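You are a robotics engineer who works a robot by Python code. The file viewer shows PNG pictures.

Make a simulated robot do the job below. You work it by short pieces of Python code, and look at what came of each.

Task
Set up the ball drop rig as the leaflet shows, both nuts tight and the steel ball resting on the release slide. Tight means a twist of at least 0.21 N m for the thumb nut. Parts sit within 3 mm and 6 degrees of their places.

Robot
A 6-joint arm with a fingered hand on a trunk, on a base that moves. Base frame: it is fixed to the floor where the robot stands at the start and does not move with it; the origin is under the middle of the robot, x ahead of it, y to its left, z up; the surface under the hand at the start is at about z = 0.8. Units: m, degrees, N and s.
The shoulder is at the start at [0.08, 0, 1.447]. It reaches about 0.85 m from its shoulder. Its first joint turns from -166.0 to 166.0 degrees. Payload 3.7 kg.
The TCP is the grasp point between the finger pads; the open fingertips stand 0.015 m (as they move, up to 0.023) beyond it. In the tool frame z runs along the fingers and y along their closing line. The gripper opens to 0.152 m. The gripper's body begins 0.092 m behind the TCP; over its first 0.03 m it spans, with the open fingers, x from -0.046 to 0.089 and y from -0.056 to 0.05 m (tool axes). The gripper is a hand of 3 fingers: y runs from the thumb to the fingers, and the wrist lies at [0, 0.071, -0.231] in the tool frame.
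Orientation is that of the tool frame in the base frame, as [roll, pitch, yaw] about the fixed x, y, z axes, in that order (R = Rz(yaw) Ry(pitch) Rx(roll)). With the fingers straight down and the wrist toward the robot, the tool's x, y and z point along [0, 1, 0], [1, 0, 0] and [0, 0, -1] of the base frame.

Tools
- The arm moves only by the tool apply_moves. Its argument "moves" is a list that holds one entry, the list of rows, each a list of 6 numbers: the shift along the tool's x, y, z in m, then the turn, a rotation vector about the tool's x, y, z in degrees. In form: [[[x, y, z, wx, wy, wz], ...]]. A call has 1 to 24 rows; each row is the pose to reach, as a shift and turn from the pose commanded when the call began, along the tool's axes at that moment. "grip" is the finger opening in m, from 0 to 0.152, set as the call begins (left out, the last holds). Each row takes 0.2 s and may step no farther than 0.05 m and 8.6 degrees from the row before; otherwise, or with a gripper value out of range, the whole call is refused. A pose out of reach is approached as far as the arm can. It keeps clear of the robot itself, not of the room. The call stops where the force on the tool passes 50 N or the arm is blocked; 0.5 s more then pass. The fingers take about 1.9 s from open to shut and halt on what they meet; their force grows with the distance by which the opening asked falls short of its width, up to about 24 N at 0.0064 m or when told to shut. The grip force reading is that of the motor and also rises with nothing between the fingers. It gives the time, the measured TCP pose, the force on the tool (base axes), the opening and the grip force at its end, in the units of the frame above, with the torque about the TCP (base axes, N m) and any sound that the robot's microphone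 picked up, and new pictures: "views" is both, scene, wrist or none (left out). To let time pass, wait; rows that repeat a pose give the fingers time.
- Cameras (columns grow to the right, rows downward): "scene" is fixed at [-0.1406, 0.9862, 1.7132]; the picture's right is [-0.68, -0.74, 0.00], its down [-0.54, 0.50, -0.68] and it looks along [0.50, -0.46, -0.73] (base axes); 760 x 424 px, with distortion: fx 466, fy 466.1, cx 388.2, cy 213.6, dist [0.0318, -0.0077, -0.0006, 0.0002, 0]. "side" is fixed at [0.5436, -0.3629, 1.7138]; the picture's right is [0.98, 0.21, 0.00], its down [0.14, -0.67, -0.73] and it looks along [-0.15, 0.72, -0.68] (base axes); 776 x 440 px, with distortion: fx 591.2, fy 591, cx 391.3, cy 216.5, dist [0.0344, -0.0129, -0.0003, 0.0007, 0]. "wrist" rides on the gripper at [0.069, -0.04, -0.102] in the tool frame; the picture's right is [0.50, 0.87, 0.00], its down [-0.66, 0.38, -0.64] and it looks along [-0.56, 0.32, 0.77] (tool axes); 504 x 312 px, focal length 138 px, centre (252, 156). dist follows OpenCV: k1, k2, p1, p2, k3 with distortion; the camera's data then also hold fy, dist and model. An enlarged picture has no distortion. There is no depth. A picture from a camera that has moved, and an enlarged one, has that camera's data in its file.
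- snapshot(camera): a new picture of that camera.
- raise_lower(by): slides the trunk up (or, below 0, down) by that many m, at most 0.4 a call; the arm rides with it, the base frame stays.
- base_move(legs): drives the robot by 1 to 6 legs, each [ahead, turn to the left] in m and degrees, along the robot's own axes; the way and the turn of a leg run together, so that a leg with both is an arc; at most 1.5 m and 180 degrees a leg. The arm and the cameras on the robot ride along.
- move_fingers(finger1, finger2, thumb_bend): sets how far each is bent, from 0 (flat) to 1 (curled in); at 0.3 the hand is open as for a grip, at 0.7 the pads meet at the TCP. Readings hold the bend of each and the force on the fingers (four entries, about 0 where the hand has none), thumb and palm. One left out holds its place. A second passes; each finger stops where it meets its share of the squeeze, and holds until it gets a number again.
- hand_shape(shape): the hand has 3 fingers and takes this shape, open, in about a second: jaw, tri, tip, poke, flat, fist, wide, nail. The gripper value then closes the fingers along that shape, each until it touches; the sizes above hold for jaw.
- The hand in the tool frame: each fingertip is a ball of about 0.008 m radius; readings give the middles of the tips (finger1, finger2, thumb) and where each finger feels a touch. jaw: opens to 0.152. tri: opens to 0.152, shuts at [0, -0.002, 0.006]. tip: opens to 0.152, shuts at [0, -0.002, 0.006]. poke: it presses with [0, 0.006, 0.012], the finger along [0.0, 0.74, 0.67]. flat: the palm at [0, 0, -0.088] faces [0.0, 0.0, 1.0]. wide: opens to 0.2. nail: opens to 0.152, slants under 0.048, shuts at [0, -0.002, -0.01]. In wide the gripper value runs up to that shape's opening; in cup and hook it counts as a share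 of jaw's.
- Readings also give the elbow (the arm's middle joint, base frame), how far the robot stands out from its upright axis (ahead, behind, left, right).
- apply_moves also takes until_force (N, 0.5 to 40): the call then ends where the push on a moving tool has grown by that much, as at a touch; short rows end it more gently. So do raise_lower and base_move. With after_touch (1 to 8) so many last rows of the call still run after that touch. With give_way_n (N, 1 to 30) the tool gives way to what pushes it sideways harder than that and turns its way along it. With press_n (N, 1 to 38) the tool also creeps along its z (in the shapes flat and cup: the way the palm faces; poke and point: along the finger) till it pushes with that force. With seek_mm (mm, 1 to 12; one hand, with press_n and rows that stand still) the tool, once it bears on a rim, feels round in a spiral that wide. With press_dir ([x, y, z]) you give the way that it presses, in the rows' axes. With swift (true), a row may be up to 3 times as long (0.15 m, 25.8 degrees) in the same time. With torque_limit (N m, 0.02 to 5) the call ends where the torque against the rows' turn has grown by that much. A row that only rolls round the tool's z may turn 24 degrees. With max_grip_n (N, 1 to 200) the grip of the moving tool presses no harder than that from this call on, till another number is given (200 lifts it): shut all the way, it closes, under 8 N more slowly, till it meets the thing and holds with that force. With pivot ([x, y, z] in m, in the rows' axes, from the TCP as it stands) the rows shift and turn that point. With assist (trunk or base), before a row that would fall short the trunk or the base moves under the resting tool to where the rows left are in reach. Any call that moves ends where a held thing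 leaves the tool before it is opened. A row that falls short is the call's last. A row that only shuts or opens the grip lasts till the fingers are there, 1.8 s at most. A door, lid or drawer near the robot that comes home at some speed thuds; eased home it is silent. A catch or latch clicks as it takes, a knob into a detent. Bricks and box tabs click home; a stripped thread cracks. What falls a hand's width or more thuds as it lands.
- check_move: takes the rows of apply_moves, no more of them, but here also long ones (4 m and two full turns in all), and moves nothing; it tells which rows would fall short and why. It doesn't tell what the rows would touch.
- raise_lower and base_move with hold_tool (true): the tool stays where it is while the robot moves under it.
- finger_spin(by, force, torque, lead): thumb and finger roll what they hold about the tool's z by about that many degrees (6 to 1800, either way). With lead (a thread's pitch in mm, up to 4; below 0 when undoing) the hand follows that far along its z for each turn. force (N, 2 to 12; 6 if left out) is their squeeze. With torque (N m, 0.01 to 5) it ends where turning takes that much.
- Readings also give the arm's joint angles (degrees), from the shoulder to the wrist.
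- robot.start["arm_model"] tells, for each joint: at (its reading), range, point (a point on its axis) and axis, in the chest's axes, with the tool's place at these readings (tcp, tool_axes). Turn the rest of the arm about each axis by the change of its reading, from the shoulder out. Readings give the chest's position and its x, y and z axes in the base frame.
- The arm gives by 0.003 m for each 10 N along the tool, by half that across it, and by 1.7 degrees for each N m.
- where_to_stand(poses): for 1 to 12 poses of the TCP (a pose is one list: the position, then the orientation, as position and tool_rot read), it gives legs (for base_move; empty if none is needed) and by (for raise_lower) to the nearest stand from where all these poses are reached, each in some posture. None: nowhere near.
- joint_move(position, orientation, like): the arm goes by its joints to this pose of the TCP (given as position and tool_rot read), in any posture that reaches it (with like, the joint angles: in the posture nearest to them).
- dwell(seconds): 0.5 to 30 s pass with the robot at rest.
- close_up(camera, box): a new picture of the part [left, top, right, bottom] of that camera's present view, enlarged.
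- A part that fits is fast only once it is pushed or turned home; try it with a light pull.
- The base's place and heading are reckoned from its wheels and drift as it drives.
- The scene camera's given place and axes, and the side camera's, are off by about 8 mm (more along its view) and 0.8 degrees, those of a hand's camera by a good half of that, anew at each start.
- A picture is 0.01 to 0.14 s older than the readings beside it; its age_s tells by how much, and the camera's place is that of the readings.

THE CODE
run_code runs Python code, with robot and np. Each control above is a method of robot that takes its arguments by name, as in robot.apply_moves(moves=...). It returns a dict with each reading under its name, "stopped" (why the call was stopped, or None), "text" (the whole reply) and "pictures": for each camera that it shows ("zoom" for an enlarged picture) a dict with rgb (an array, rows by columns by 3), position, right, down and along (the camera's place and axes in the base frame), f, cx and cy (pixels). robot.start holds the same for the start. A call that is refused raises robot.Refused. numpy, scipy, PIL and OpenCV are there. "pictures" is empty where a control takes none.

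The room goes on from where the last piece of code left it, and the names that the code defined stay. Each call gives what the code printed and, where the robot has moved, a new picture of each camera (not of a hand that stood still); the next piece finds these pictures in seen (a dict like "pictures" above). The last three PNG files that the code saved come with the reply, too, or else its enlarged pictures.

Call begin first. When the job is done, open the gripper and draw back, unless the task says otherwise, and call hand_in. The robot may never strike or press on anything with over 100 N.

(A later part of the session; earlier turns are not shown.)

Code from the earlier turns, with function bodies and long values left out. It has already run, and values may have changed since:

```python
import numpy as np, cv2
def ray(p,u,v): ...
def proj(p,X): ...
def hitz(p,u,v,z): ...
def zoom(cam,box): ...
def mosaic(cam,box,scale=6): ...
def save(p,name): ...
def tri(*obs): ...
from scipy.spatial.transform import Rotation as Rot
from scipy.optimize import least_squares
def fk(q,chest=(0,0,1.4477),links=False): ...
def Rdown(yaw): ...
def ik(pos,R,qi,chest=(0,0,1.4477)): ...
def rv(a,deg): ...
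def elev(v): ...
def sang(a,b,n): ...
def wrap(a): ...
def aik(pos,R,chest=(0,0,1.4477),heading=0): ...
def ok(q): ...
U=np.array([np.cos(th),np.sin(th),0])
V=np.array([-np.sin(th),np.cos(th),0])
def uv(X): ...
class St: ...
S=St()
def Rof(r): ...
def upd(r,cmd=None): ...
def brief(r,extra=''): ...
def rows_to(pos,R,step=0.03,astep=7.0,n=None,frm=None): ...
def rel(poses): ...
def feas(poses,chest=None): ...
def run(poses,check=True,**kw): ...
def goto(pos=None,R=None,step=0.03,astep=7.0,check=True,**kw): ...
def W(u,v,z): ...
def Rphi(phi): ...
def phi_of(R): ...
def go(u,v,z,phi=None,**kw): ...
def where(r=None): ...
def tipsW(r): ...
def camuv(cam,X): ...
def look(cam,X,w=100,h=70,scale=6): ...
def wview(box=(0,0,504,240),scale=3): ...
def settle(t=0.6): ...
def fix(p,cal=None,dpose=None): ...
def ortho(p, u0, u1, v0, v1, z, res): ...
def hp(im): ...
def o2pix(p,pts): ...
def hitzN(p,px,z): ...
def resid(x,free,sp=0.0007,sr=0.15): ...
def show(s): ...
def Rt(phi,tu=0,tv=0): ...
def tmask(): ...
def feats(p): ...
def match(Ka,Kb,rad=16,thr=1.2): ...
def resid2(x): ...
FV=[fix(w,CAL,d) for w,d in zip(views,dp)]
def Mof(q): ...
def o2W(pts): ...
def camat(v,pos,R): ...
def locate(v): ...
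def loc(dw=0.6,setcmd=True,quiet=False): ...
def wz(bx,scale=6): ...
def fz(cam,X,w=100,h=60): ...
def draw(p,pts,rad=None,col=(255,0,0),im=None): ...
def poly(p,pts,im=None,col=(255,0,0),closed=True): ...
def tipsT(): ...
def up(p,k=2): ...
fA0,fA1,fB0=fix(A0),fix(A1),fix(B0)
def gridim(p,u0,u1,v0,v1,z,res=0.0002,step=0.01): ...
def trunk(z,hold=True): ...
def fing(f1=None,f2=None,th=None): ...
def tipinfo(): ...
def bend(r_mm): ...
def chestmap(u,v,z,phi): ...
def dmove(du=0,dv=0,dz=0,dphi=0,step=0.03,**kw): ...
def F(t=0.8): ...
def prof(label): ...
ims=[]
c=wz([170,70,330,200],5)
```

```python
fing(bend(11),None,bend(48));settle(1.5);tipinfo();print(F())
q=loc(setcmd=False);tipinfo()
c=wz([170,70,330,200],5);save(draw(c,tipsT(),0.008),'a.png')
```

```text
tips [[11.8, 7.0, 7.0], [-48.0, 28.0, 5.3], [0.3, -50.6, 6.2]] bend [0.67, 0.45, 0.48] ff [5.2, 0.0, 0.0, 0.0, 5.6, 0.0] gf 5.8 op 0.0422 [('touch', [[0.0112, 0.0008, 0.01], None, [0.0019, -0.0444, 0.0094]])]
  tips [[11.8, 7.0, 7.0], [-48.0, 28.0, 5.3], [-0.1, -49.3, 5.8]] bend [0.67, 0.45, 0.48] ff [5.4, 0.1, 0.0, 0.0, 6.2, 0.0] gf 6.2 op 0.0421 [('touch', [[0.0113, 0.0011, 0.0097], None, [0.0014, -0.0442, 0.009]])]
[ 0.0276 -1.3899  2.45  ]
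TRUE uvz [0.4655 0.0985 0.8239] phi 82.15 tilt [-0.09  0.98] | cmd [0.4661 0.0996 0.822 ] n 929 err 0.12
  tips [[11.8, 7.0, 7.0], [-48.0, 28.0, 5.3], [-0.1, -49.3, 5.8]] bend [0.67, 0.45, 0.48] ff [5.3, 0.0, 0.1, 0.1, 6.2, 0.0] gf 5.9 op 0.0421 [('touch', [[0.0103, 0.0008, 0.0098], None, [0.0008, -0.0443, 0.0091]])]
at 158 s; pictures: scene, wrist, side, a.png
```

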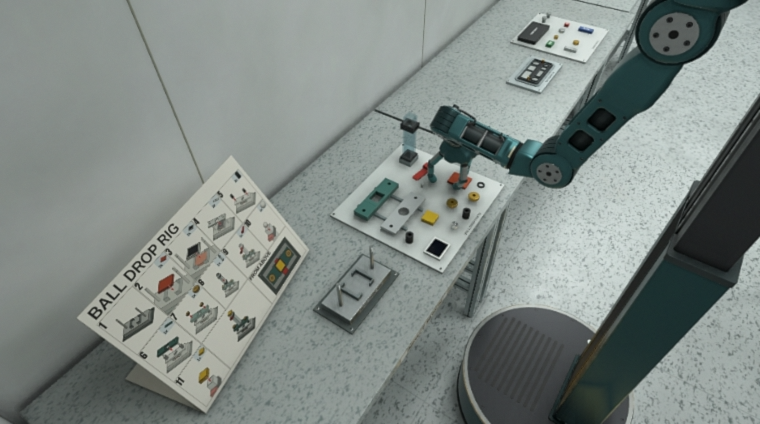

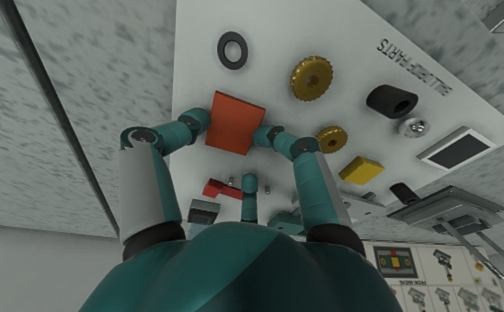

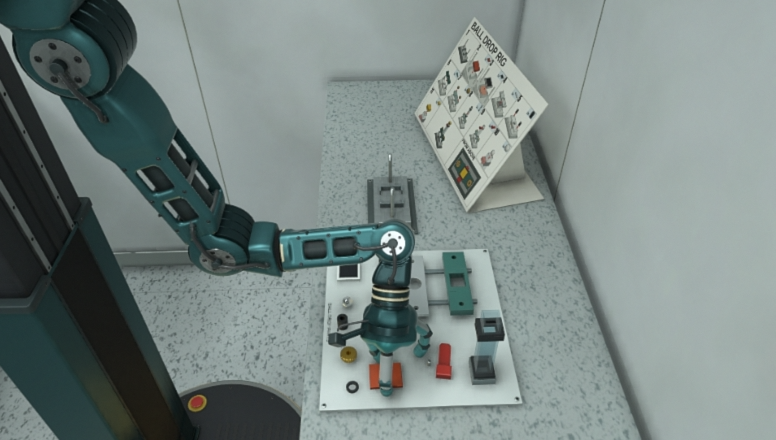

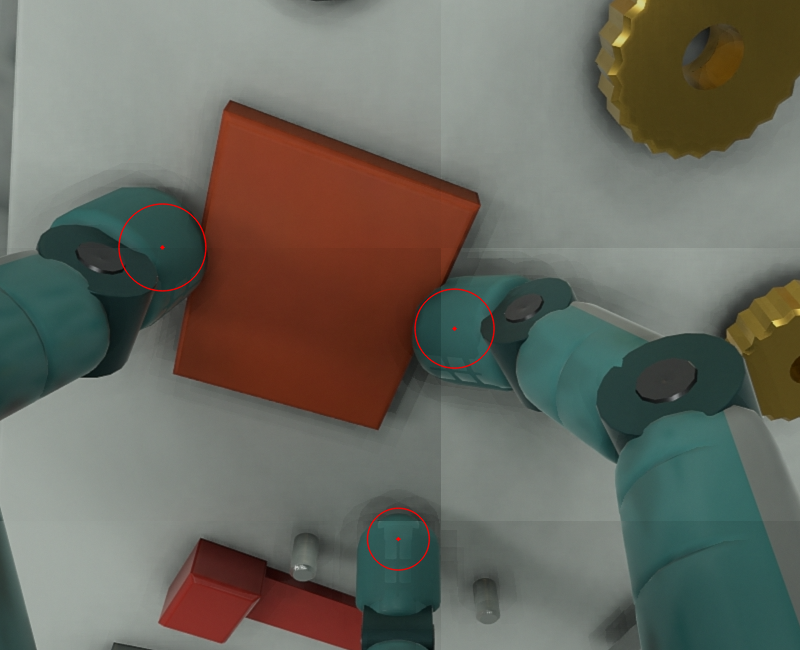

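```python
dmove(dz=0.008,step=0.002);tipinfo()
for k in range(3): settle(1.0);tipinfo()
q=loc();where()
c=wz([170,70,330,200],5);save(draw(c,tipsT(),0.008),'a.png')
a=fz('scene',W(0.456,0.074,0.82),70,45);b=fz('side',W(0.456,0.074,0.82),70,45);save(np.hstack([up(a)['rgb'],up(b)['rgb']]),'b.png')
```

```text
tips [[12.2, 8.6, 8.1], [-48.0, 28.0, 5.3], [0.2, -45.1, 5.9]] bend [0.66, 0.45, 0.5] ff [3.6, 0.1, 0.1, 0.0, 3.4, 0.0] gf 3.3 op 0.0403 [('touch', [[0.0159, 0.0032, 0.0165], None, [0.0015, -0.0405, 0.0083]])]
  tips [[12.2, 8.6, 8.1], [-48.0, 28.0, 5.3], [0.2, -45.1, 5.9]] bend [0.66, 0.45, 0.5] ff [3.6, 0.1, 0.1, 0.1, 3.5, 0.0] gf 3.5 op 0.0402 [('touch', [[0.0154, 0.0029, 0.0156], None, [0.0018, -0.04, 0.0082]])]
  tips [[12.2, 8.6, 8.1], [-48.0, 28.0, 5.3], [0.2, -45.1, 5.9]] bend [0.66, 0.45, 0.5] ff [3.6, 0.1, 0.0, 0.1, 3.5, 0.0] gf 3.0 op 0.0402 [('touch', [[0.0153, 0.0027, 0.0158], None, [0.0016, -0.0395, 0.0078]])]
  tips [[12.2, 8.6, 8.1], [-48.0, 28.0, 5.3], [0.2, -45.1, 5.9]] bend [0.66, 0.45, 0.5] ff [3.6, 0.0, 0.0, 0.1, 3.5, 0.1] gf 3.3 op 0.0402 [('touch', [[0.015, 0.0029, 0.0159], None, [0.0006, -0.0397, 0.0079]])]
TRUE uvz [0.4664 0.0997 0.8311] phi 82.14 tilt [-0.06  1.05] | cmd [0.4661 0.0996 0.83  ] n 1092 err 0.11
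t 163.1 uvz [0.4667 0.0982 0.832 ] phi 82.30 tilt [-0.06  1.02] F [ 0.   0.4 -0.4] T [-0.01, 0.01, -0.04] op 0.0402 gf 3.8 stop None
at 163 s; pictures: scene, wrist, side, a.png, b.png
```

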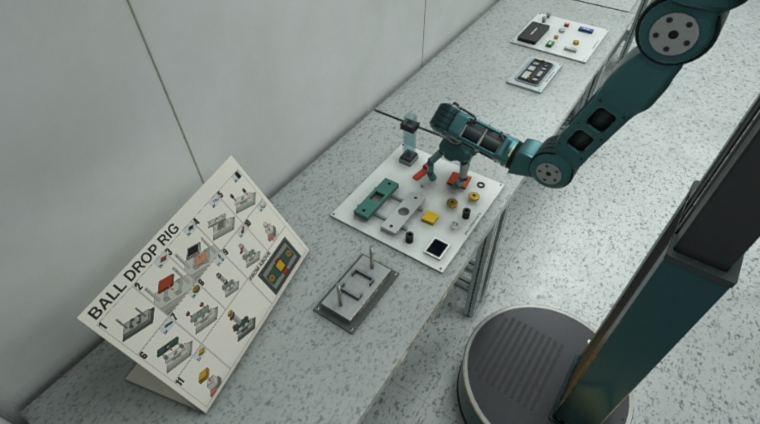

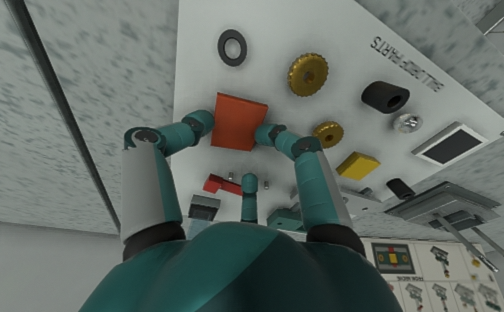

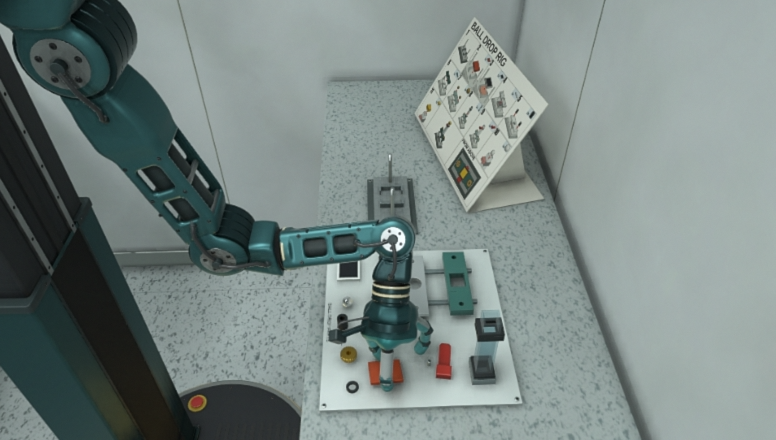

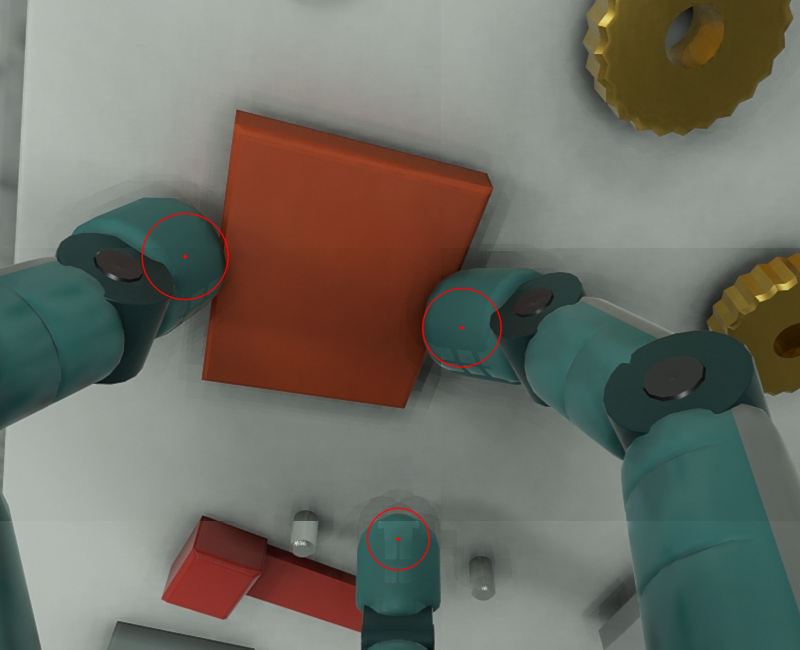

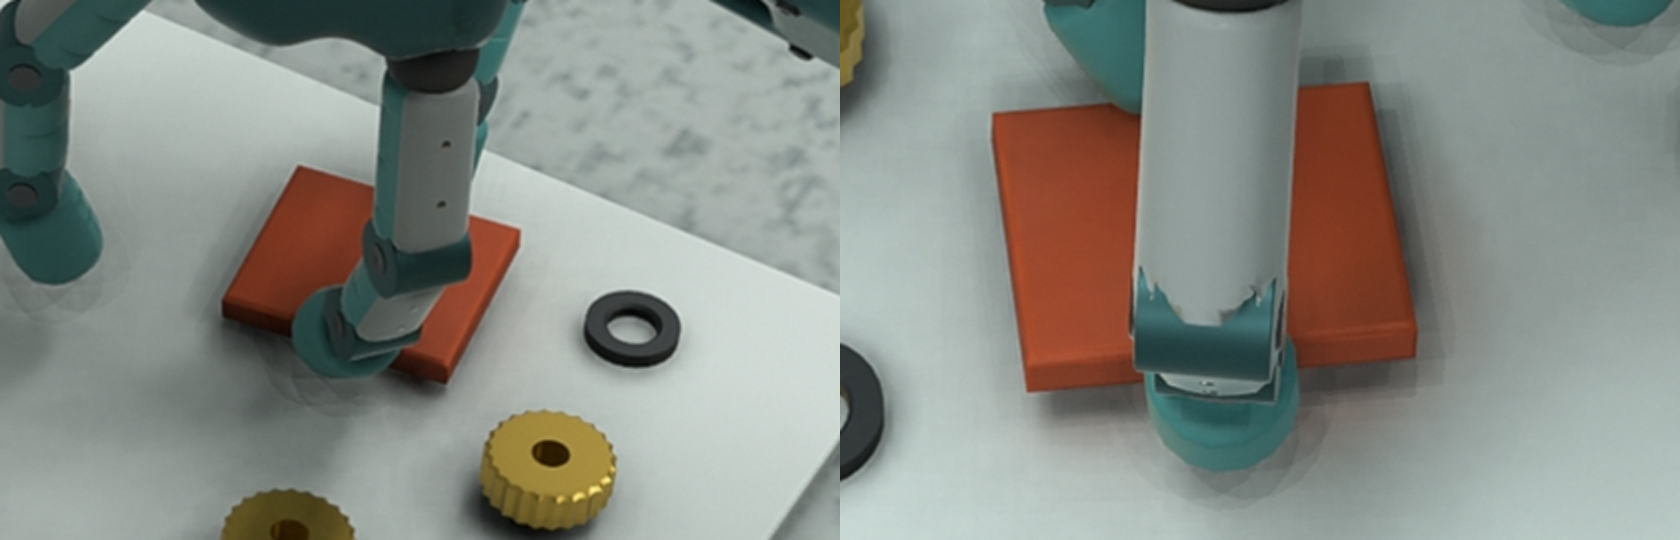

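```python
dmove(dz=0.004,step=0.001);tipinfo()
for k in range(2): settle(1.0);tipinfo()
q=loc();where()
c=wz([170,70,330,200],5);save(draw(c,tipsT(),0.008),'a.png')
a=up(fz('scene',W(0.456,0.074,0.82),70,45));b=up(fz('side',W(0.456,0.074,0.82),70,45));save(np.hstack([a['rgb'],b['rgb']]),'b.png')
```

```text
tips [[12.2, 8.6, 8.1], [-48.0, 28.0, 5.3], [0.2, -45.1, 5.9]] bend [0.66, 0.45, 0.5] ff [3.6, 0.0, 0.0, 0.2, 3.5, 0.0] gf 4.3 op 0.0402 [('touch', [[0.0154, 0.0038, 0.0158], None, [0.001, -0.0397, 0.0082]])]
  tips [[12.2, 8.6, 8.1], [-48.0, 28.0, 5.3], [0.2, -45.1, 5.9]] bend [0.66, 0.45, 0.5] ff [3.6, 0.0, 0.1, 0.1, 3.5, 0.0] gf 4.2 op 0.0402 [('touch', [[0.0148, 0.0025, 0.0164], None, [0.001, -0.0398, 0.0077]])]
  tips [[12.2, 8.6, 8.1], [-48.0, 28.0, 5.3], [0.2, -45.1, 5.9]] bend [0.66, 0.45, 0.5] ff [3.7, 0.0, 0.0, 0.0, 3.5, 0.0] gf 4.1 op 0.0402 [('touch', [[0.0157, 0.0033, 0.0156], None, [0.0005, -0.0409, 0.0074]])]
TRUE uvz [0.4662 0.0986 0.8346] phi 82.14 tilt [-0.06  1.05] | cmd [0.4664 0.0997 0.8351] n 1225 err 0.11
t 167.0 uvz [0.4663 0.0965 0.8348] phi 82.29 tilt [-0.16  1.03] F [ 0.1 -0.1 -0.2] T [-0.01, -0.03, -0.04] op 0.0402 gf 4.0 stop None
at 167 s; pictures: scene, wrist, side, a.png, b.png
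```

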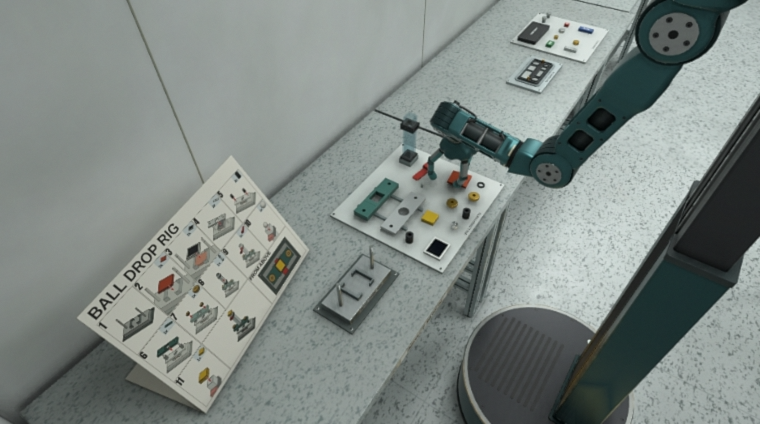

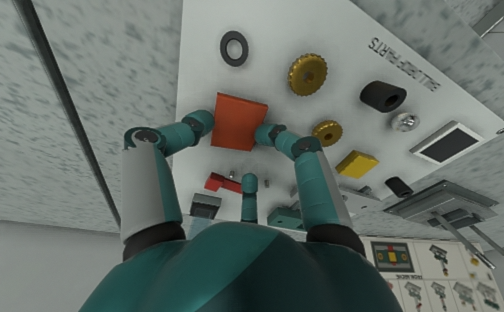

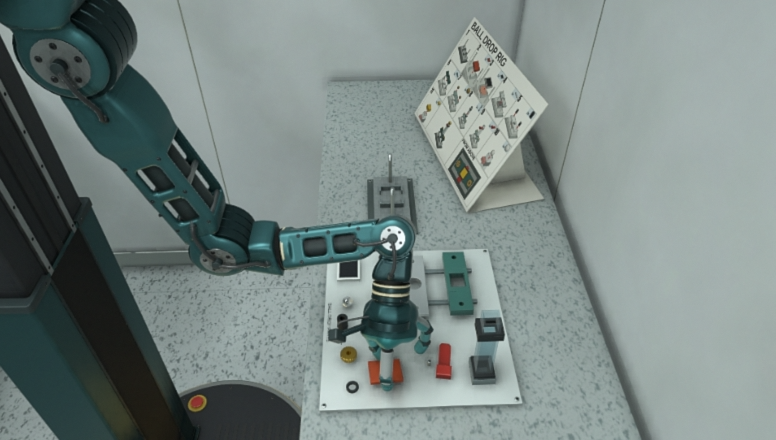

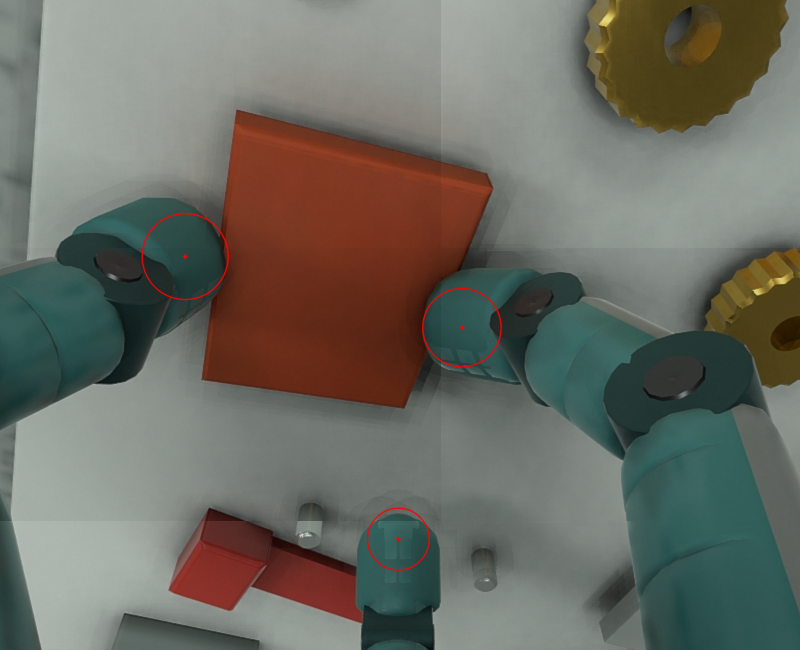

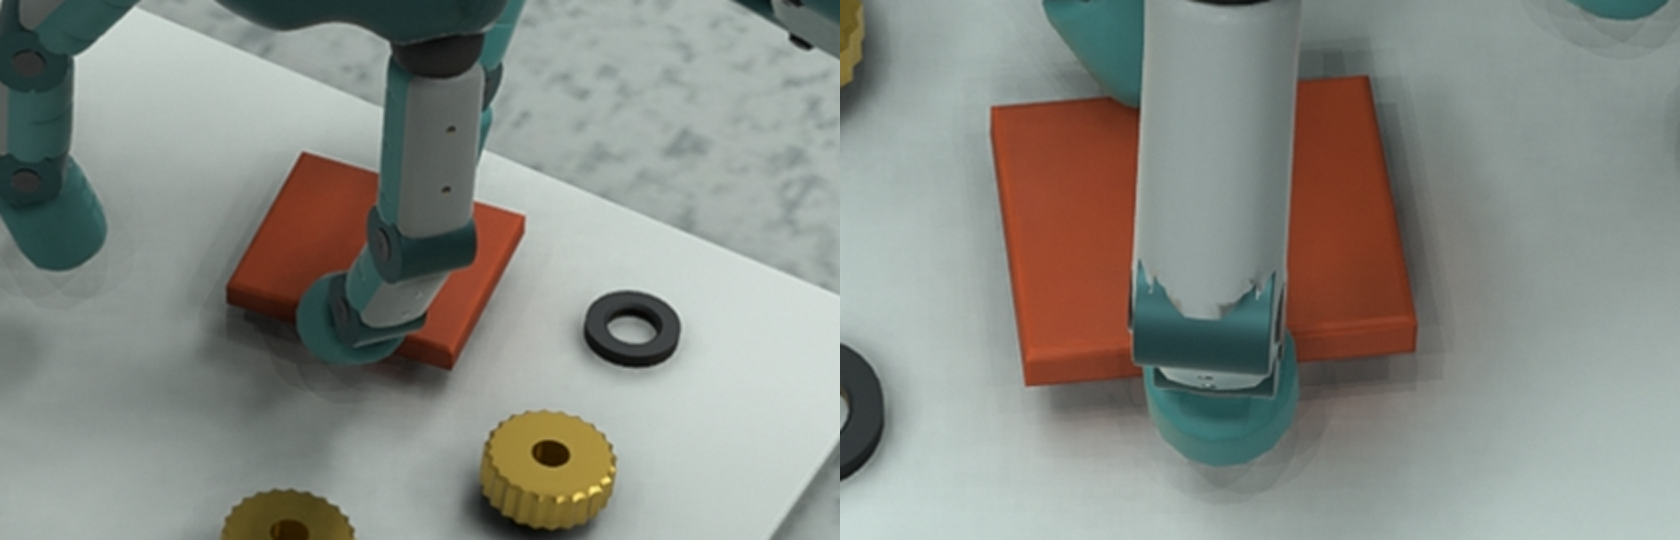

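```python
from scipy.ndimage import map_coordinates, gaussian_filter
TB=np.array([U,V,[0,0,1.]]).T   # table axes
def box_edges(x0,x1,y0,y1,z0,z1,mode='sil',n=14,inner=False):
    lo=np.array([x0,y0,z0]);hi=np.array([x1,y1,z1]);E=[]
    for ax in range(3):
        o=[i for i in range(3) if i!=ax]
        for s0 in (0,1):
            for s1 in (0,1):
                L=hi[ax]-lo[ax];m=max(2,int(L/0.003))
                for t in (np.arange(m)+.5)/m:
                    p=np.zeros(3);p[ax]=lo[ax]+(0.06+0.88*t)*L;p[o[0]]=(lo,hi)[s0][o[0]];p[o[1]]=(lo,hi)[s1][o[1]]
                    n0=np.eye(3)[o[0]]*(2*s0-1);n1=np.eye(3)[o[1]]*(2*s1-1)
                    E.append(np.r_[p,np.eye(3)[ax],n0,n1,{'sil':0,'vis':1}[mode]])
    return np.array(E)
def circ_edges(cx,cy,z,r,n=36,mode='top'):
    E=[]
    for a in np.arange(n)*2*np.pi/n:
        c,s=np.cos(a),np.sin(a)
        if mode=='top': E.append([cx+r*c,cy+r*s,z,-s,c,0,0,0,1,0,0,1,1])
        elif mode=='topsil': E.append([cx+r*c,cy+r*s,z,-s,c,0,0,0,1,c,s,0,0])
        else: E.append([cx+r*c,cy+r*s,z,-s,c,0,0,0,-1,c,s,0,0])
    return np.array(E)
def line_edges(pts,z,closed=True,sp=0.002):
    E=[];pts=[np.array([p[0],p[1],z]) for p in pts]
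    for a_,b_ in zip(pts,pts[1:]+(pts[:1] if closed else [])):
        L=np.linalg.norm(b_-a_);m=max(2,int(L/sp))
        for t in (np.arange(m)+.5)/m: E.append(np.r_[a_+(b_-a_)*(0.06+0.88*t),(b_-a_)/L,0,0,1,0,0,1,1])
    return np.array(E)
def visible(E,pos,R,p):
    X=pos+E[:,:3]@R.T;d=p['position']-X
    f0=np.sum((E[:,6:9]@R.T)*d,1)>0;f1=np.sum((E[:,9:12]@R.T)*d,1)>0
    return np.where(E[:,12]==0,f0^f1,f0|f1)
def isteal(c):
    c=c.astype(float);return (c[...,1]>c[...,0]*1.3+3)&(c[...,2]>c[...,0]*1.25+3)
def fitpose(E,pos,R,vs,dof=(1,1,1,1,1,1),rng=(2.0,1.2,0.7,0.5),noteal=True,feat=None,out=None,wts=None,minG=3):
    dof=np.array(dof,bool);ims=[gaussian_filter((v['rgb'].astype(np.float32) if feat is None else feat(v['rgb'].astype(np.float32))[...,None]),(0.8,0.8,0)) for v in vs]
    for rg in rng:
        D=[]
        for iv,(v,im) in enumerate(zip(vs,ims)):
            e=E[visible(E,pos,R,v)];X=pos+e[:,:3]@R.T;c=proj(v,X);t=proj(v,X+1e-4*e[:,3:6]@R.T)-c;t/=np.linalg.norm(t,axis=1,keepdims=True);n=np.c_[-t[:,1],t[:,0]]
            sc=v['f']/((pos-v['position'])@v['along'])/1000;k=max(rg*sc,2.5);s=np.arange(-k-2,k+2.01,0.25)
            P=c[:,None]+n[:,None]*s[None,:,None];h,w=im.shape[:2]
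            okk=(P[...,0].min(1)>2)&(P[...,1].min(1)>2)&(P[...,0].max(1)<w-3)&(P[...,1].max(1)<h-3)
            pr=sum(np.stack([map_coordinates(im[...,ch],[P[...,1]+o*t[:,1:2],P[...,0]+o*t[:,0:1]],order=1) for ch in range(im.shape[2])],-1) for o in (-2,0,2))/3
            g=np.linalg.norm(pr[:,8:]-pr[:,:-8],axis=-1)/2;ss=s[4:-4];j=g.argmax(1)
            okk&=(j>0)&(j<len(ss)-1)&(g.max(1)>minG)
            if noteal:
                Pi=np.clip(P.round().astype(int),0,[w-1,h-1]);okk&=isteal(v['rgb'][Pi[...,1],Pi[...,0]]).mean(1)<0.1
            D.append((v,e[okk,:3],(c+n*ss[j][:,None])[okk],n[okk],(wts[iv] if wts else 1)/sc))
        def mk(x):
            d=np.zeros(6);d[dof]=x;return pos+TB@d[:3],Rot.from_rotvec(TB@d[3:]).as_matrix()@R
        def f(x):
            p_,R_=mk(x);return np.concatenate([np.sum((proj(v,p_+e@R_.T)-m)*n,1)*w for v,e,m,n,w in D])
        s=least_squares(f,np.zeros(dof.sum()),loss='cauchy',f_scale=0.12*max(1,rg),x_scale=0.001);pos,R=mk(s.x)
    ang=Rot.from_matrix(TB.T@R).as_euler('xyz',degrees=True)
    print('FIT uvz',(uv(pos)*1000).round(2),'rx,ry,yaw',ang.round(2),'n',[len(d[1]) for d in D],'med err mm %.3f'%np.median(abs(s.fun)))
    if out:
        L=[]
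        for v in vs:
            im=v['rgb'].copy();e=E[visible(E,pos,R,v)]
            for c in proj(v,pos+e[:,:3]@R.T): cv2.circle(im,(int(c[0]*16),int(c[1]*16)),20,(255,0,255),-1,cv2.LINE_AA,4)
            L.append(im)
        save(hcat(L),out)
    return pos,R
def hcat(L):
    L=[x['rgb'] if isinstance(x,dict) else x for x in L]
    h=max(x.shape[0] for x in L);return np.hstack([np.pad(x,((0,h-x.shape[0]),(0,4),(0,0))) for x in L])
def fitpts(obs,pos,R):
    def mk(x): return pos+x[:3],Rot.from_rotvec(x[3:]).as_matrix()@R
    def f(x):
        p_,R_=mk(x);return np.concatenate([proj(v,p_+R_@np.array(P))-px for v,P,px in obs])
    s=least_squares(f,np.zeros(6),x_scale=0.001);print('pt rms',np.sqrt(np.mean(s.fun**2)));return mk(s.x)
def Ryaw(y): return TB@rv(np.array([0,0,1.]),y)
PAD=box_edges(-.028,.028,-.023,.023,-.006,0)
pp,pR=fitpts([(c,(-.028,-.023,0),(237,123)),(c,(-.028,.023,0),(492,188)),(c,(.028,.023,0),(404,407)),(c,(.028,-.023,0),(203,380)),(b,(-.028,.023,0),(991-840,107)),(b,(.028,.023,0),(1368-840,76)),(b,(.028,-.023,-.006),(1416-840,350)),(a,(.028,-.023,0),(303,152))],W(.458,.078,.825),Ryaw(0))
orange=lambda im: 200*(im[...,0]-im[...,1])/(im.sum(-1)+20)
pp,pR=fitpose(PAD,pp,pR,[c,a,b],feat=orange,out='a.png')
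```

```text
pt rms 0.9895954237033401
FIT uvz [458.24  82.52 824.78] rx,ry,yaw [-7.29  3.37  5.34] n [59, 50, 52] med err mm 0.052
at 167 s; pictures: none, as the robot has not moved
```

View /workdir/runs/start0/a.png

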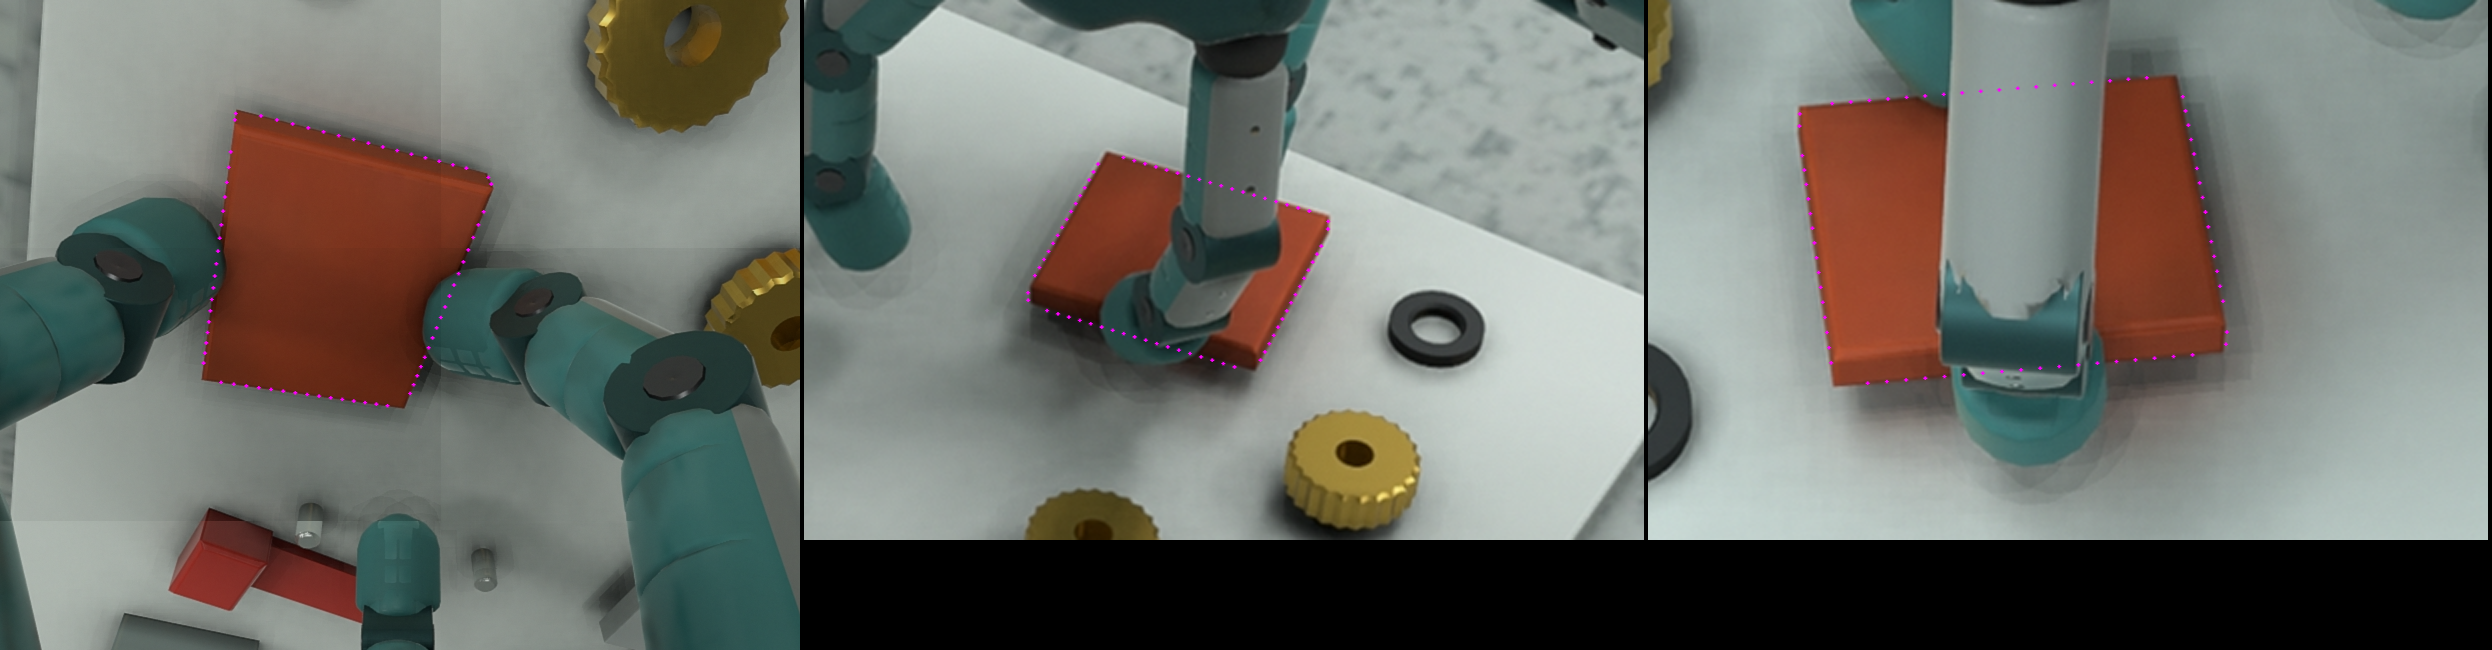

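```python
def hcat(L,maxw=1800):
    L=[x['rgb'] if isinstance(x,dict) else x for x in L]
    h=max(x.shape[0] for x in L);im=np.hstack([np.pad(x,((0,h-x.shape[0]),(0,4),(0,0))) for x in L])
    if im.shape[1]>maxw: im=cv2.resize(im,None,fx=maxw/im.shape[1],fy=maxw/im.shape[1],interpolation=cv2.INTER_AREA)
    return im
def inhand(pos,R): S.obj=(S.q['R'].T@(pos-S.q['tcp']),S.q['R'].T@R)
def objnow(): return S.q['tcp']+S.q['R']@S.obj[0],S.q['R']@S.obj[1]
def toolfor(pos,R):
    Rt_=R@S.obj[1].T;return pos-Rt_@S.obj[0],Rt_
inhand(pp,pR)
def crop(p,X,w,h):
    c=proj(p,X);x0=int(max(0,c[0]-w/2));y0=int(max(0,c[1]-h/2));q=dict(p);q['rgb']=np.ascontiguousarray(p['rgb'][y0:y0+h,x0:x0+w]);q['cx']=p['cx']-x0;q['cy']=p['cy']-y0;return q
RC=W(.4868,.5297,.826)
rv_=[up(crop(p,RC,330,440)) for p in (FV[6],FV[7],FV[8])]+[up(crop(fA1,RC+[0,0,.02],340,520)),up(crop(fB0,RC+[0,0,.02],500,520))]
BLK=line_edges([(-.04,-.08),(.04,-.08),(.04,.08),(-.04,.08)],0)
rp,rR=fitpose(BLK,RC,Ryaw(-0.15),rv_,dof=(1,1,1,0,0,1))
WALL=np.vstack([line_edges([(-.0235,s*.015),(-.0235,s*.0285),(.0235,s*.0285),(.0235,s*.015)],0,closed=False) for s in (1,-1)]+[line_edges([(-.026,s*.015),(-.026,s*.031),(.026,s*.031),(.026,s*.015)],0,closed=False) for s in (1,-1)])
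wp,wR=fitpose(WALL,rp+[0,0,.013],rR,rv_,dof=(1,1,1,0,0,1),rng=(1,.7,.5,.4))
save(hcat([gridim(p,0.45,0.525,0.49,0.57,wp[2],0.000125) for p in (FV[7],FV[8])]),'a.png')
```

```text
FIT uvz [486.71 529.93 826.17] rx,ry,yaw [ 0.    0.   -0.08] n [187, 225, 234, 228, 221] med err mm 0.118
FIT uvz [486.58 529.43 839.73] rx,ry,yaw [ 0.    0.   -0.15] n [104, 139, 138, 91, 119] med err mm 0.140
at 167 s; pictures: a.png
```

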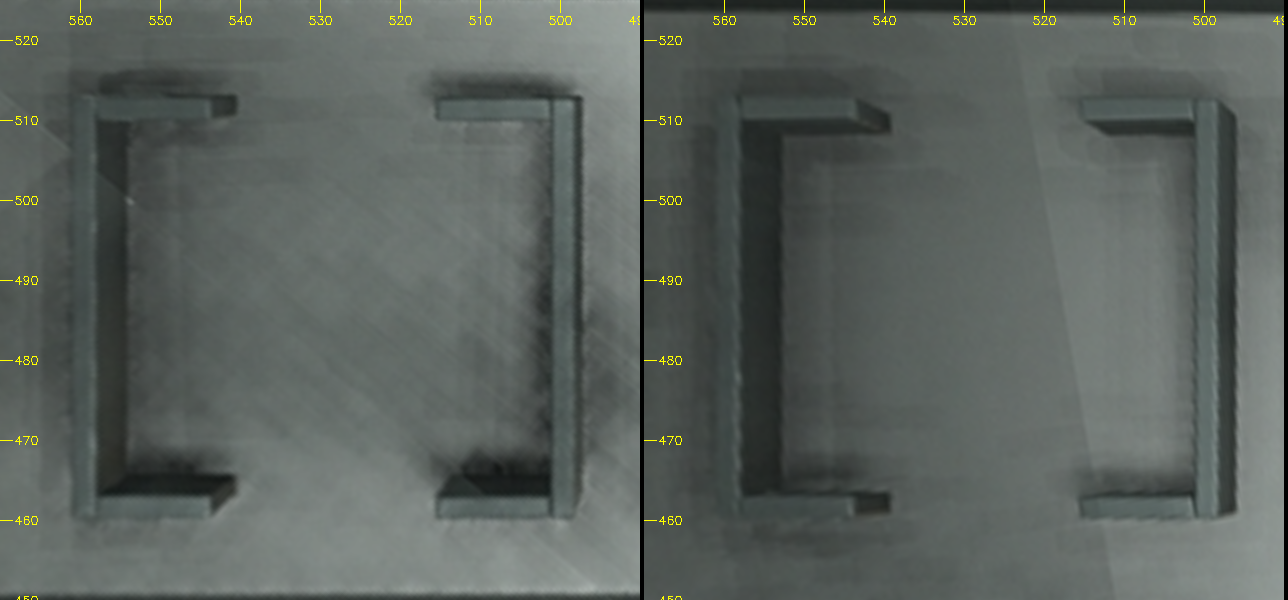

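```python
RC=W(.48665,.5296,.8261);RY=-0.1
def goobj(pos,R,**kw): return goto(*toolfor(pos,R),**kw)
def held():
    ff=S.last['finger forces'];return sum(ff)>2
path=[(W(.458,.0825,.85),pR),(W(.445,.18,.858),Ryaw(40)),(W(.415,.36,.858),Ryaw(75)),(W(.405,.5296,.858),Ryaw(90+RY)),(W(.48665,.5296,.858),Ryaw(90+RY))]
prev=S.cmd
for P,R in path:
    t=toolfor(P,R);ps=rows_to(*t,frm=prev);prev=t;print(uv(t[0]),phi_of(t[1]),np.degrees(uv(t[1][:,2])[:2]),feas(ps))
for P,R in path[:4]:
    goobj(P,R,step=0.012,astep=3);tipinfo()
    if not held() or S.last['stopped']: print('STOP',S.last['stopped']);break
q=loc()
c=wz([170,70,330,200],5);pp,pR=fitpose(PAD,*objnow(),[c],feat=orange,out='a.png');print(uv(objnow()[0]))
```

```text
[0.466  0.0985 0.8598] 82.1375173731288 [-0.059   1.0461] []
[0.4429 0.1963 0.8702] 116.72190162876426 [-2.7224  8.5404] []
[0.404  0.3721 0.8702] 151.72190162876427 [-7.1286  5.4343] []
[0.3912 0.5385 0.8702] 166.62190162876428 [-8.2863  3.4186] []
[0.4729 0.5385 0.8702] 166.62190162876428 [-8.2863  3.4186] []
  tips [[12.2, 8.6, 8.1], [-48.0, 28.0, 5.3], [0.2, -45.1, 5.9]] bend [0.66, 0.45, 0.5] ff [3.7, 0.1, 0.0, 0.0, 3.5, 0.0] gf 3.5 op 0.0402 [('touch', [[0.0143, 0.003, 0.0153], None, [0.002, -0.0395, 0.0075]])]
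  tips [[12.2, 8.6, 8.1], [-48.0, 28.0, 5.3], [0.2, -45.1, 5.9]] bend [0.66, 0.45, 0.5] ff [3.7, 0.1, 0.0, 0.0, 3.5, 0.1] gf 3.2 op 0.0402 [('touch', [[0.0153, 0.0032, 0.0157], None, [0.0011, -0.0401, 0.0074]])]
  tips [[12.2, 8.6, 8.1], [-48.0, 28.0, 5.3], [0.2, -45.1, 5.9]] bend [0.66, 0.45, 0.5] ff [3.7, 0.0, 0.1, 0.1, 3.4, 0.0] gf 3.8 op 0.0402 [('touch', [[0.0156, 0.003, 0.0159], None, [0.0006, -0.0405, 0.008]])]
  tips [[12.2, 8.6, 8.1], [-48.0, 28.0, 5.3], [0.2, -45.1, 5.9]] bend [0.66, 0.45, 0.5] ff [3.6, 0.1, 0.0, 0.0, 3.4, 0.1] gf 4.2 op 0.0402 [('touch', [[0.0147, 0.0029, 0.0172], None, [0.0023, -0.0397, 0.0078]])]
TRUE uvz [0.3926 0.5397 0.8695] phi 166.59 tilt [-8.36  3.21] | cmd [0.3912 0.5385 0.8702] n 2356 err 0.14
FIT uvz [406.35 530.9  857.07] rx,ry,yaw [ 0.08  0.72 89.97] n [58] med err mm 0.037
[0.4063 0.5308 0.8574]
at 178 s; pictures: scene, wrist, side, a.png
```

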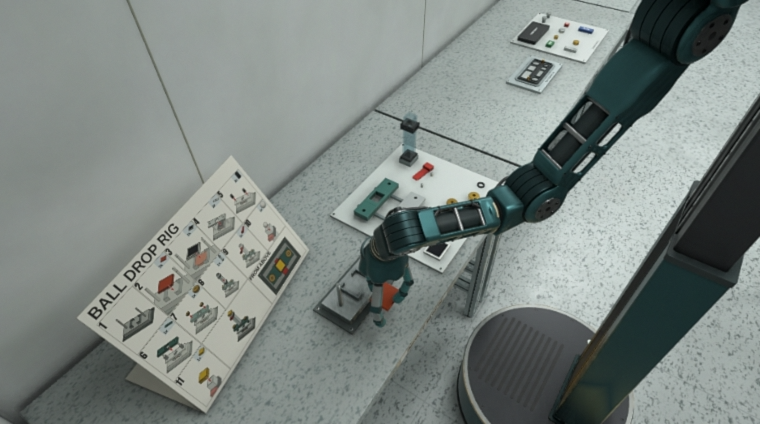

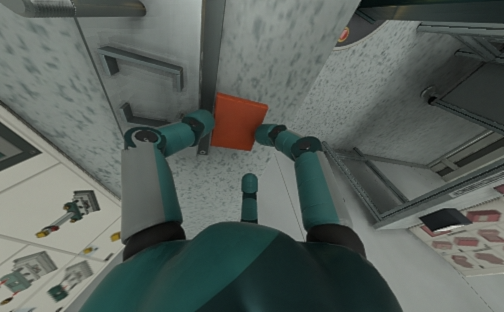

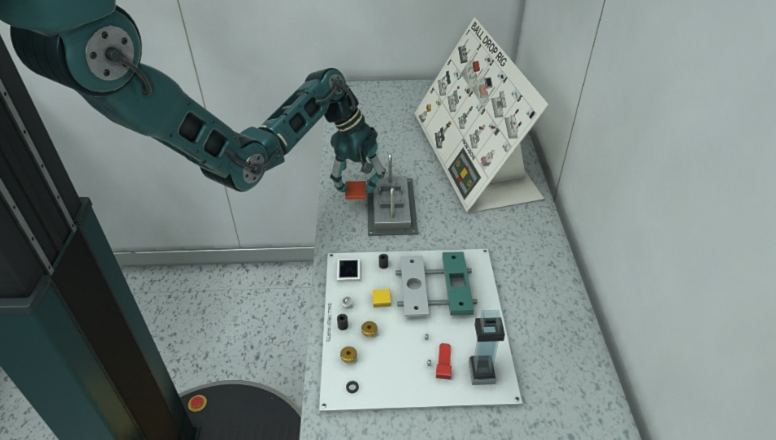

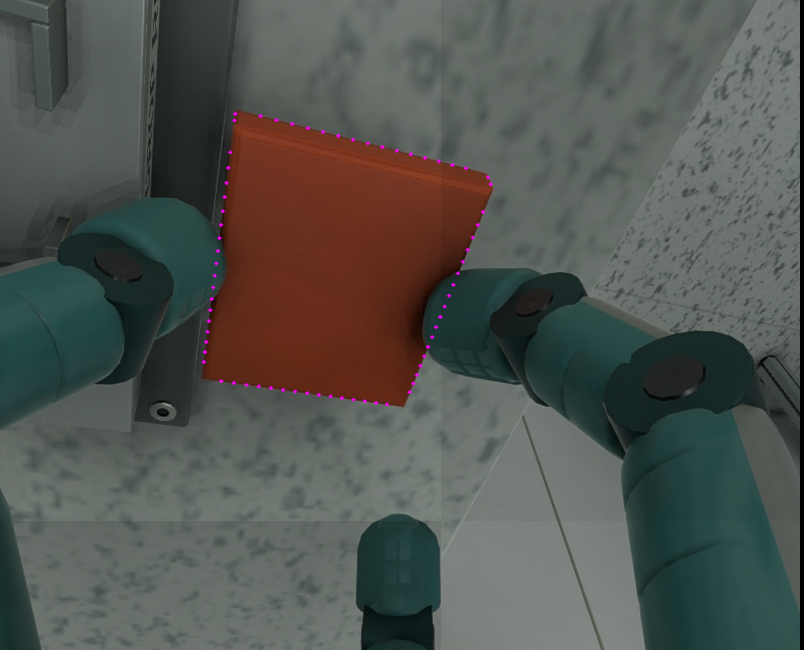

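```python
def objerr(pos,R):
    p,Rn=objnow();return uv(p-pos)*1000,uv(Rot.from_matrix(Rn@R.T).as_rotvec(degrees=True))
def servo(pos,R,tol=0.2,atol=0.25,n=6,gain=0.8,ztol=0.8,**kw):
    for k in range(n):
        loc(0.5,quiet=True);e,a=objerr(pos,R);print('   err mm',e.round(2),'deg',a.round(2),'F',uv(np.array(S.last['mean force'])).round(1))
        if np.abs(e[:2]).max()<tol and abs(e[2])<ztol and np.abs(a).max()<atol: return True
        if k==n-1: return False
        g=1.0 if np.abs(e).max()>2 else gain
        p,Rn=objnow();tp=p+(pos-p)*g;tR=Rot.from_rotvec(Rot.from_matrix(R@Rn.T).as_rotvec()*g).as_matrix()@Rn
        r=goobj(tp,tR,step=0.005,**kw)
        if r['stopped']: print(r['stopped']);return False
inhand(pp,pR)
goobj(W(.48665,.5296,.857),Ryaw(90+RY),step=0.01);where()
q=loc()
c=wz([150,40,340,200],5);a=up(fz('scene',RC+[0,0,.02],70,50));b=up(fz('side',RC+[0,0,.02],70,50))
pp,pR=fitpose(PAD,*objnow(),[c,a,b],feat=orange,out='a.png');print(uv(objnow()[0]));inhand(pp,pR)
servo(W(.48665,.5296,.849),Ryaw(90+RY))
```

```text
t 180.2 uvz [0.4731 0.5374 0.8695] phi 166.79 tilt [-8.4   3.84] F [-0.1 -0.7  0.7] T [0.01, -0.01, 0.02] op 0.0402 gf 3.4 stop None
TRUE uvz [0.4732 0.5369 0.8693] phi 166.69 tilt [-8.32  3.91] | cmd [0.4728 0.5382 0.8696] n 2383 err 0.17
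FIT uvz [487.12 528.18 857.03] rx,ry,yaw [ 0.21  0.24 90.01] n [56, 34, 49] med err mm 0.072
[0.487  0.5283 0.8567]
   err mm [ 0.33 -1.5   7.96] deg [-0.23  0.2   0.1 ] F [ 0.1  0.2 -0.3]
   err mm [-0.53  0.09 -0.44] deg [ 0.04 -0.21 -0.4 ] F [ 0.1 -0.2 -0.3]
   err mm [-0.65  0.07  0.31] deg [-0.24  0.22  0.11] F [ 0.1  0.  -0. ]
   err mm [ 0.78  0.32 -0.24] deg [0.46 0.08 0.11] F [ 0.2  0.1 -0.1]
   err mm [ 0.06 -0.33  0.51] deg [ 0.02 -0.18  0.12] F [ 0.4 -0.2 -0. ]
   err mm [-0.12 -0.02  0.01] deg [-0.12  0.1  -0.24] F [0.2 0.1 0.1]
at 187 s; pictures: scene, wrist, side, a.png
```

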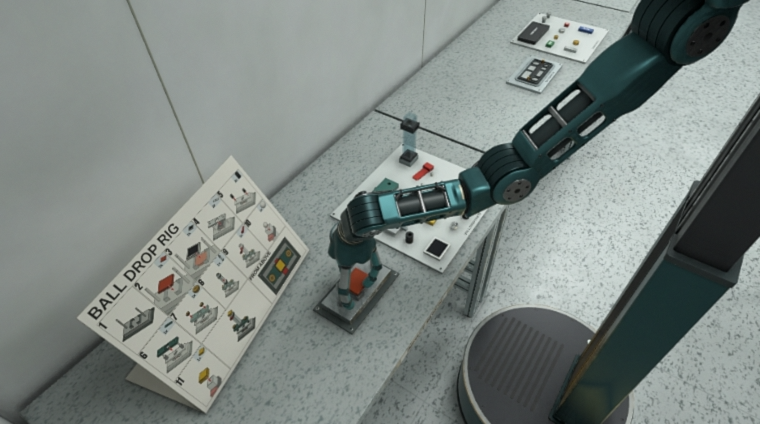

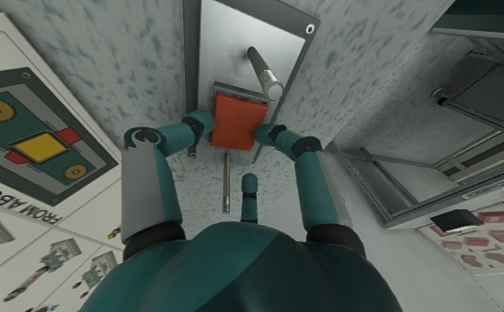

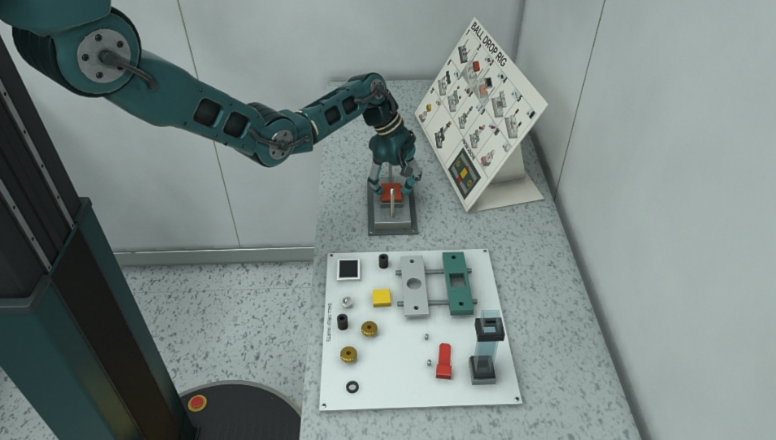

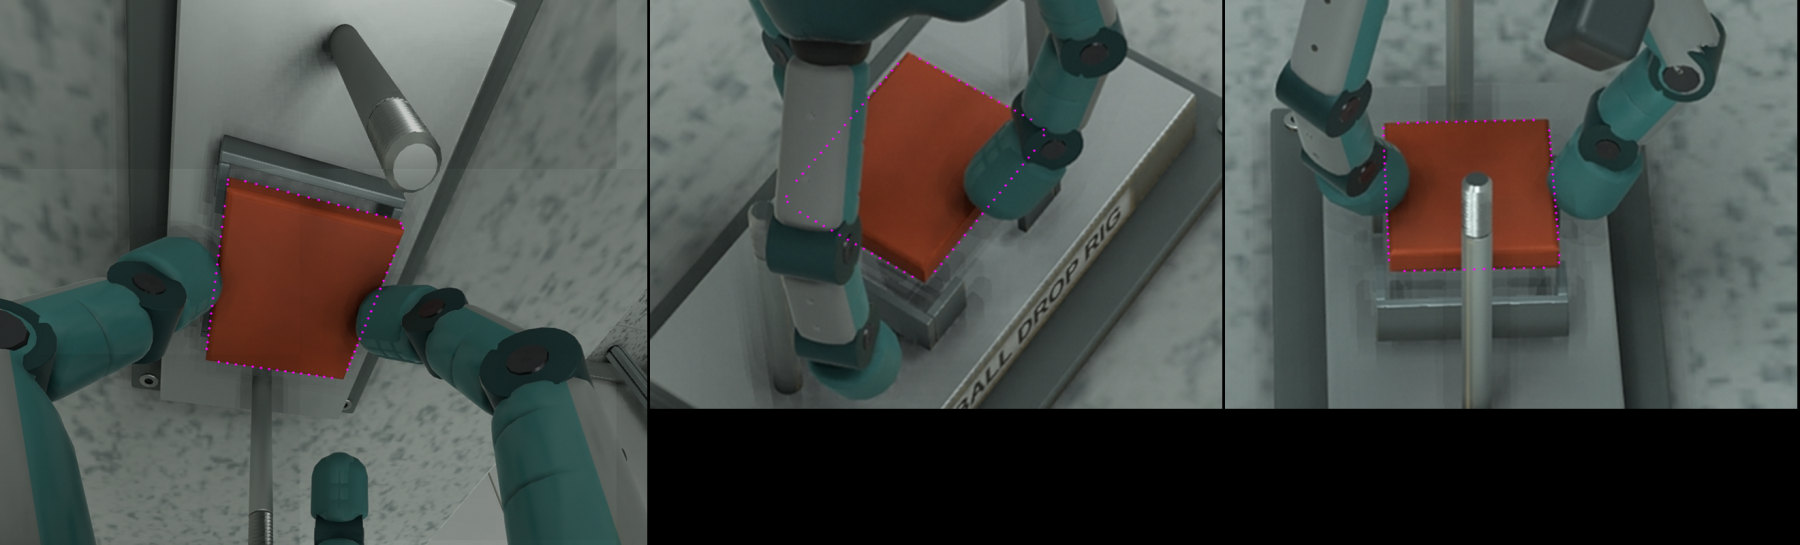

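```python
def padfit(out=None):
    c=wz([195,80,280,165],5);return fitpose(PAD,*objnow(),[c],feat=orange,out=out)
servo(W(.48665,.5296,.8465),Ryaw(90+RY),tol=0.3,atol=0.35,ztol=0.5,n=8)
for k in range(3):
    dmove(dz=-0.0015,step=0.0008);loc(0.5,quiet=True,setcmd=False);print(objerr(W(.48665,.5296,.8455),Ryaw(90+RY)),uv(np.array(S.last['mean force'])).round(1));tipinfo();padfit()
    if S.last['mean force'][2]>1: break
c=wz([150,40,340,200],5);a=up(fz('scene',RC+[0,0,.02],70,50));b=up(fz('side',RC+[0,0,.02],70,50))
pp,pR=fitpose(PAD,*objnow(),[c,a,b],feat=orange,out='a.png')
```

```text
err mm [-0.15 -0.09  2.41] deg [-0.14  0.1  -0.24] F [-0.2 -0.  -0.2]
   err mm [-0.08  0.08  0.19] deg [-0.13  0.1  -0.23] F [-0.3 -0.  -0.3]
(array([ 0.0344,  0.4112, -0.2636]), array([-0.1196,  0.0992, -0.2313])) [ 0.3  0.  -0.3]
  tips [[12.2, 8.6, 8.1], [-48.0, 28.0, 5.3], [0.2, -45.1, 5.9]] bend [0.66, 0.45, 0.5] ff [3.6, 0.1, 0.2, 0.1, 3.4, 0.0] gf 3.0 op 0.0402 [('touch', [[0.0154, 0.0029, 0.0165], None, [0.0021, -0.0398, 0.0085]])]
FIT uvz [486.6  530.06 845.14] rx,ry,yaw [-0.    0.24 89.73] n [56] med err mm 0.012
(array([-0.0525,  0.4808, -2.3879]), array([-0.1347,  0.1005, -0.2327])) [ 0.1 -0.3 -0.6]
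  tips [[12.2, 8.6, 8.1], [-48.0, 28.0, 5.3], [0.2, -45.1, 5.9]] bend [0.66, 0.45, 0.5] ff [3.7, 0.1, 0.0, 0.1, 3.4, 0.0] gf 3.2 op 0.0402 [('touch', [[0.0144, 0.0029, 0.0166], None, [0.0025, -0.0399, 0.0081]])]
FIT uvz [486.51 530.41 842.96] rx,ry,yaw [-0.03  0.84 89.81] n [57] med err mm 0.026
(array([-0.3721,  0.218 , -4.3052]), array([-0.1542,  0.1064, -0.2149])) [ 0.4 -0.1 -0.4]
  tips [[12.2, 8.6, 8.1], [-48.0, 28.0, 5.3], [0.2, -45.1, 5.9]] bend [0.66, 0.45, 0.5] ff [3.5, 0.0, 0.1, 0.0, 3.5, 0.0] gf 3.4 op 0.0402 [('touch', [[0.0155, 0.0034, 0.0167], None, [0.0024, -0.0394, 0.0084]])]
FIT uvz [486.23 530.95 840.78] rx,ry,yaw [-0.13  3.98 89.77] n [55] med err mm 0.047
FIT uvz [486.25 530.54 841.57] rx,ry,yaw [-0.06  4.53 89.74] n [57, 22, 37] med err mm 0.072
at 192 s; pictures: scene, wrist, side, a.png
```

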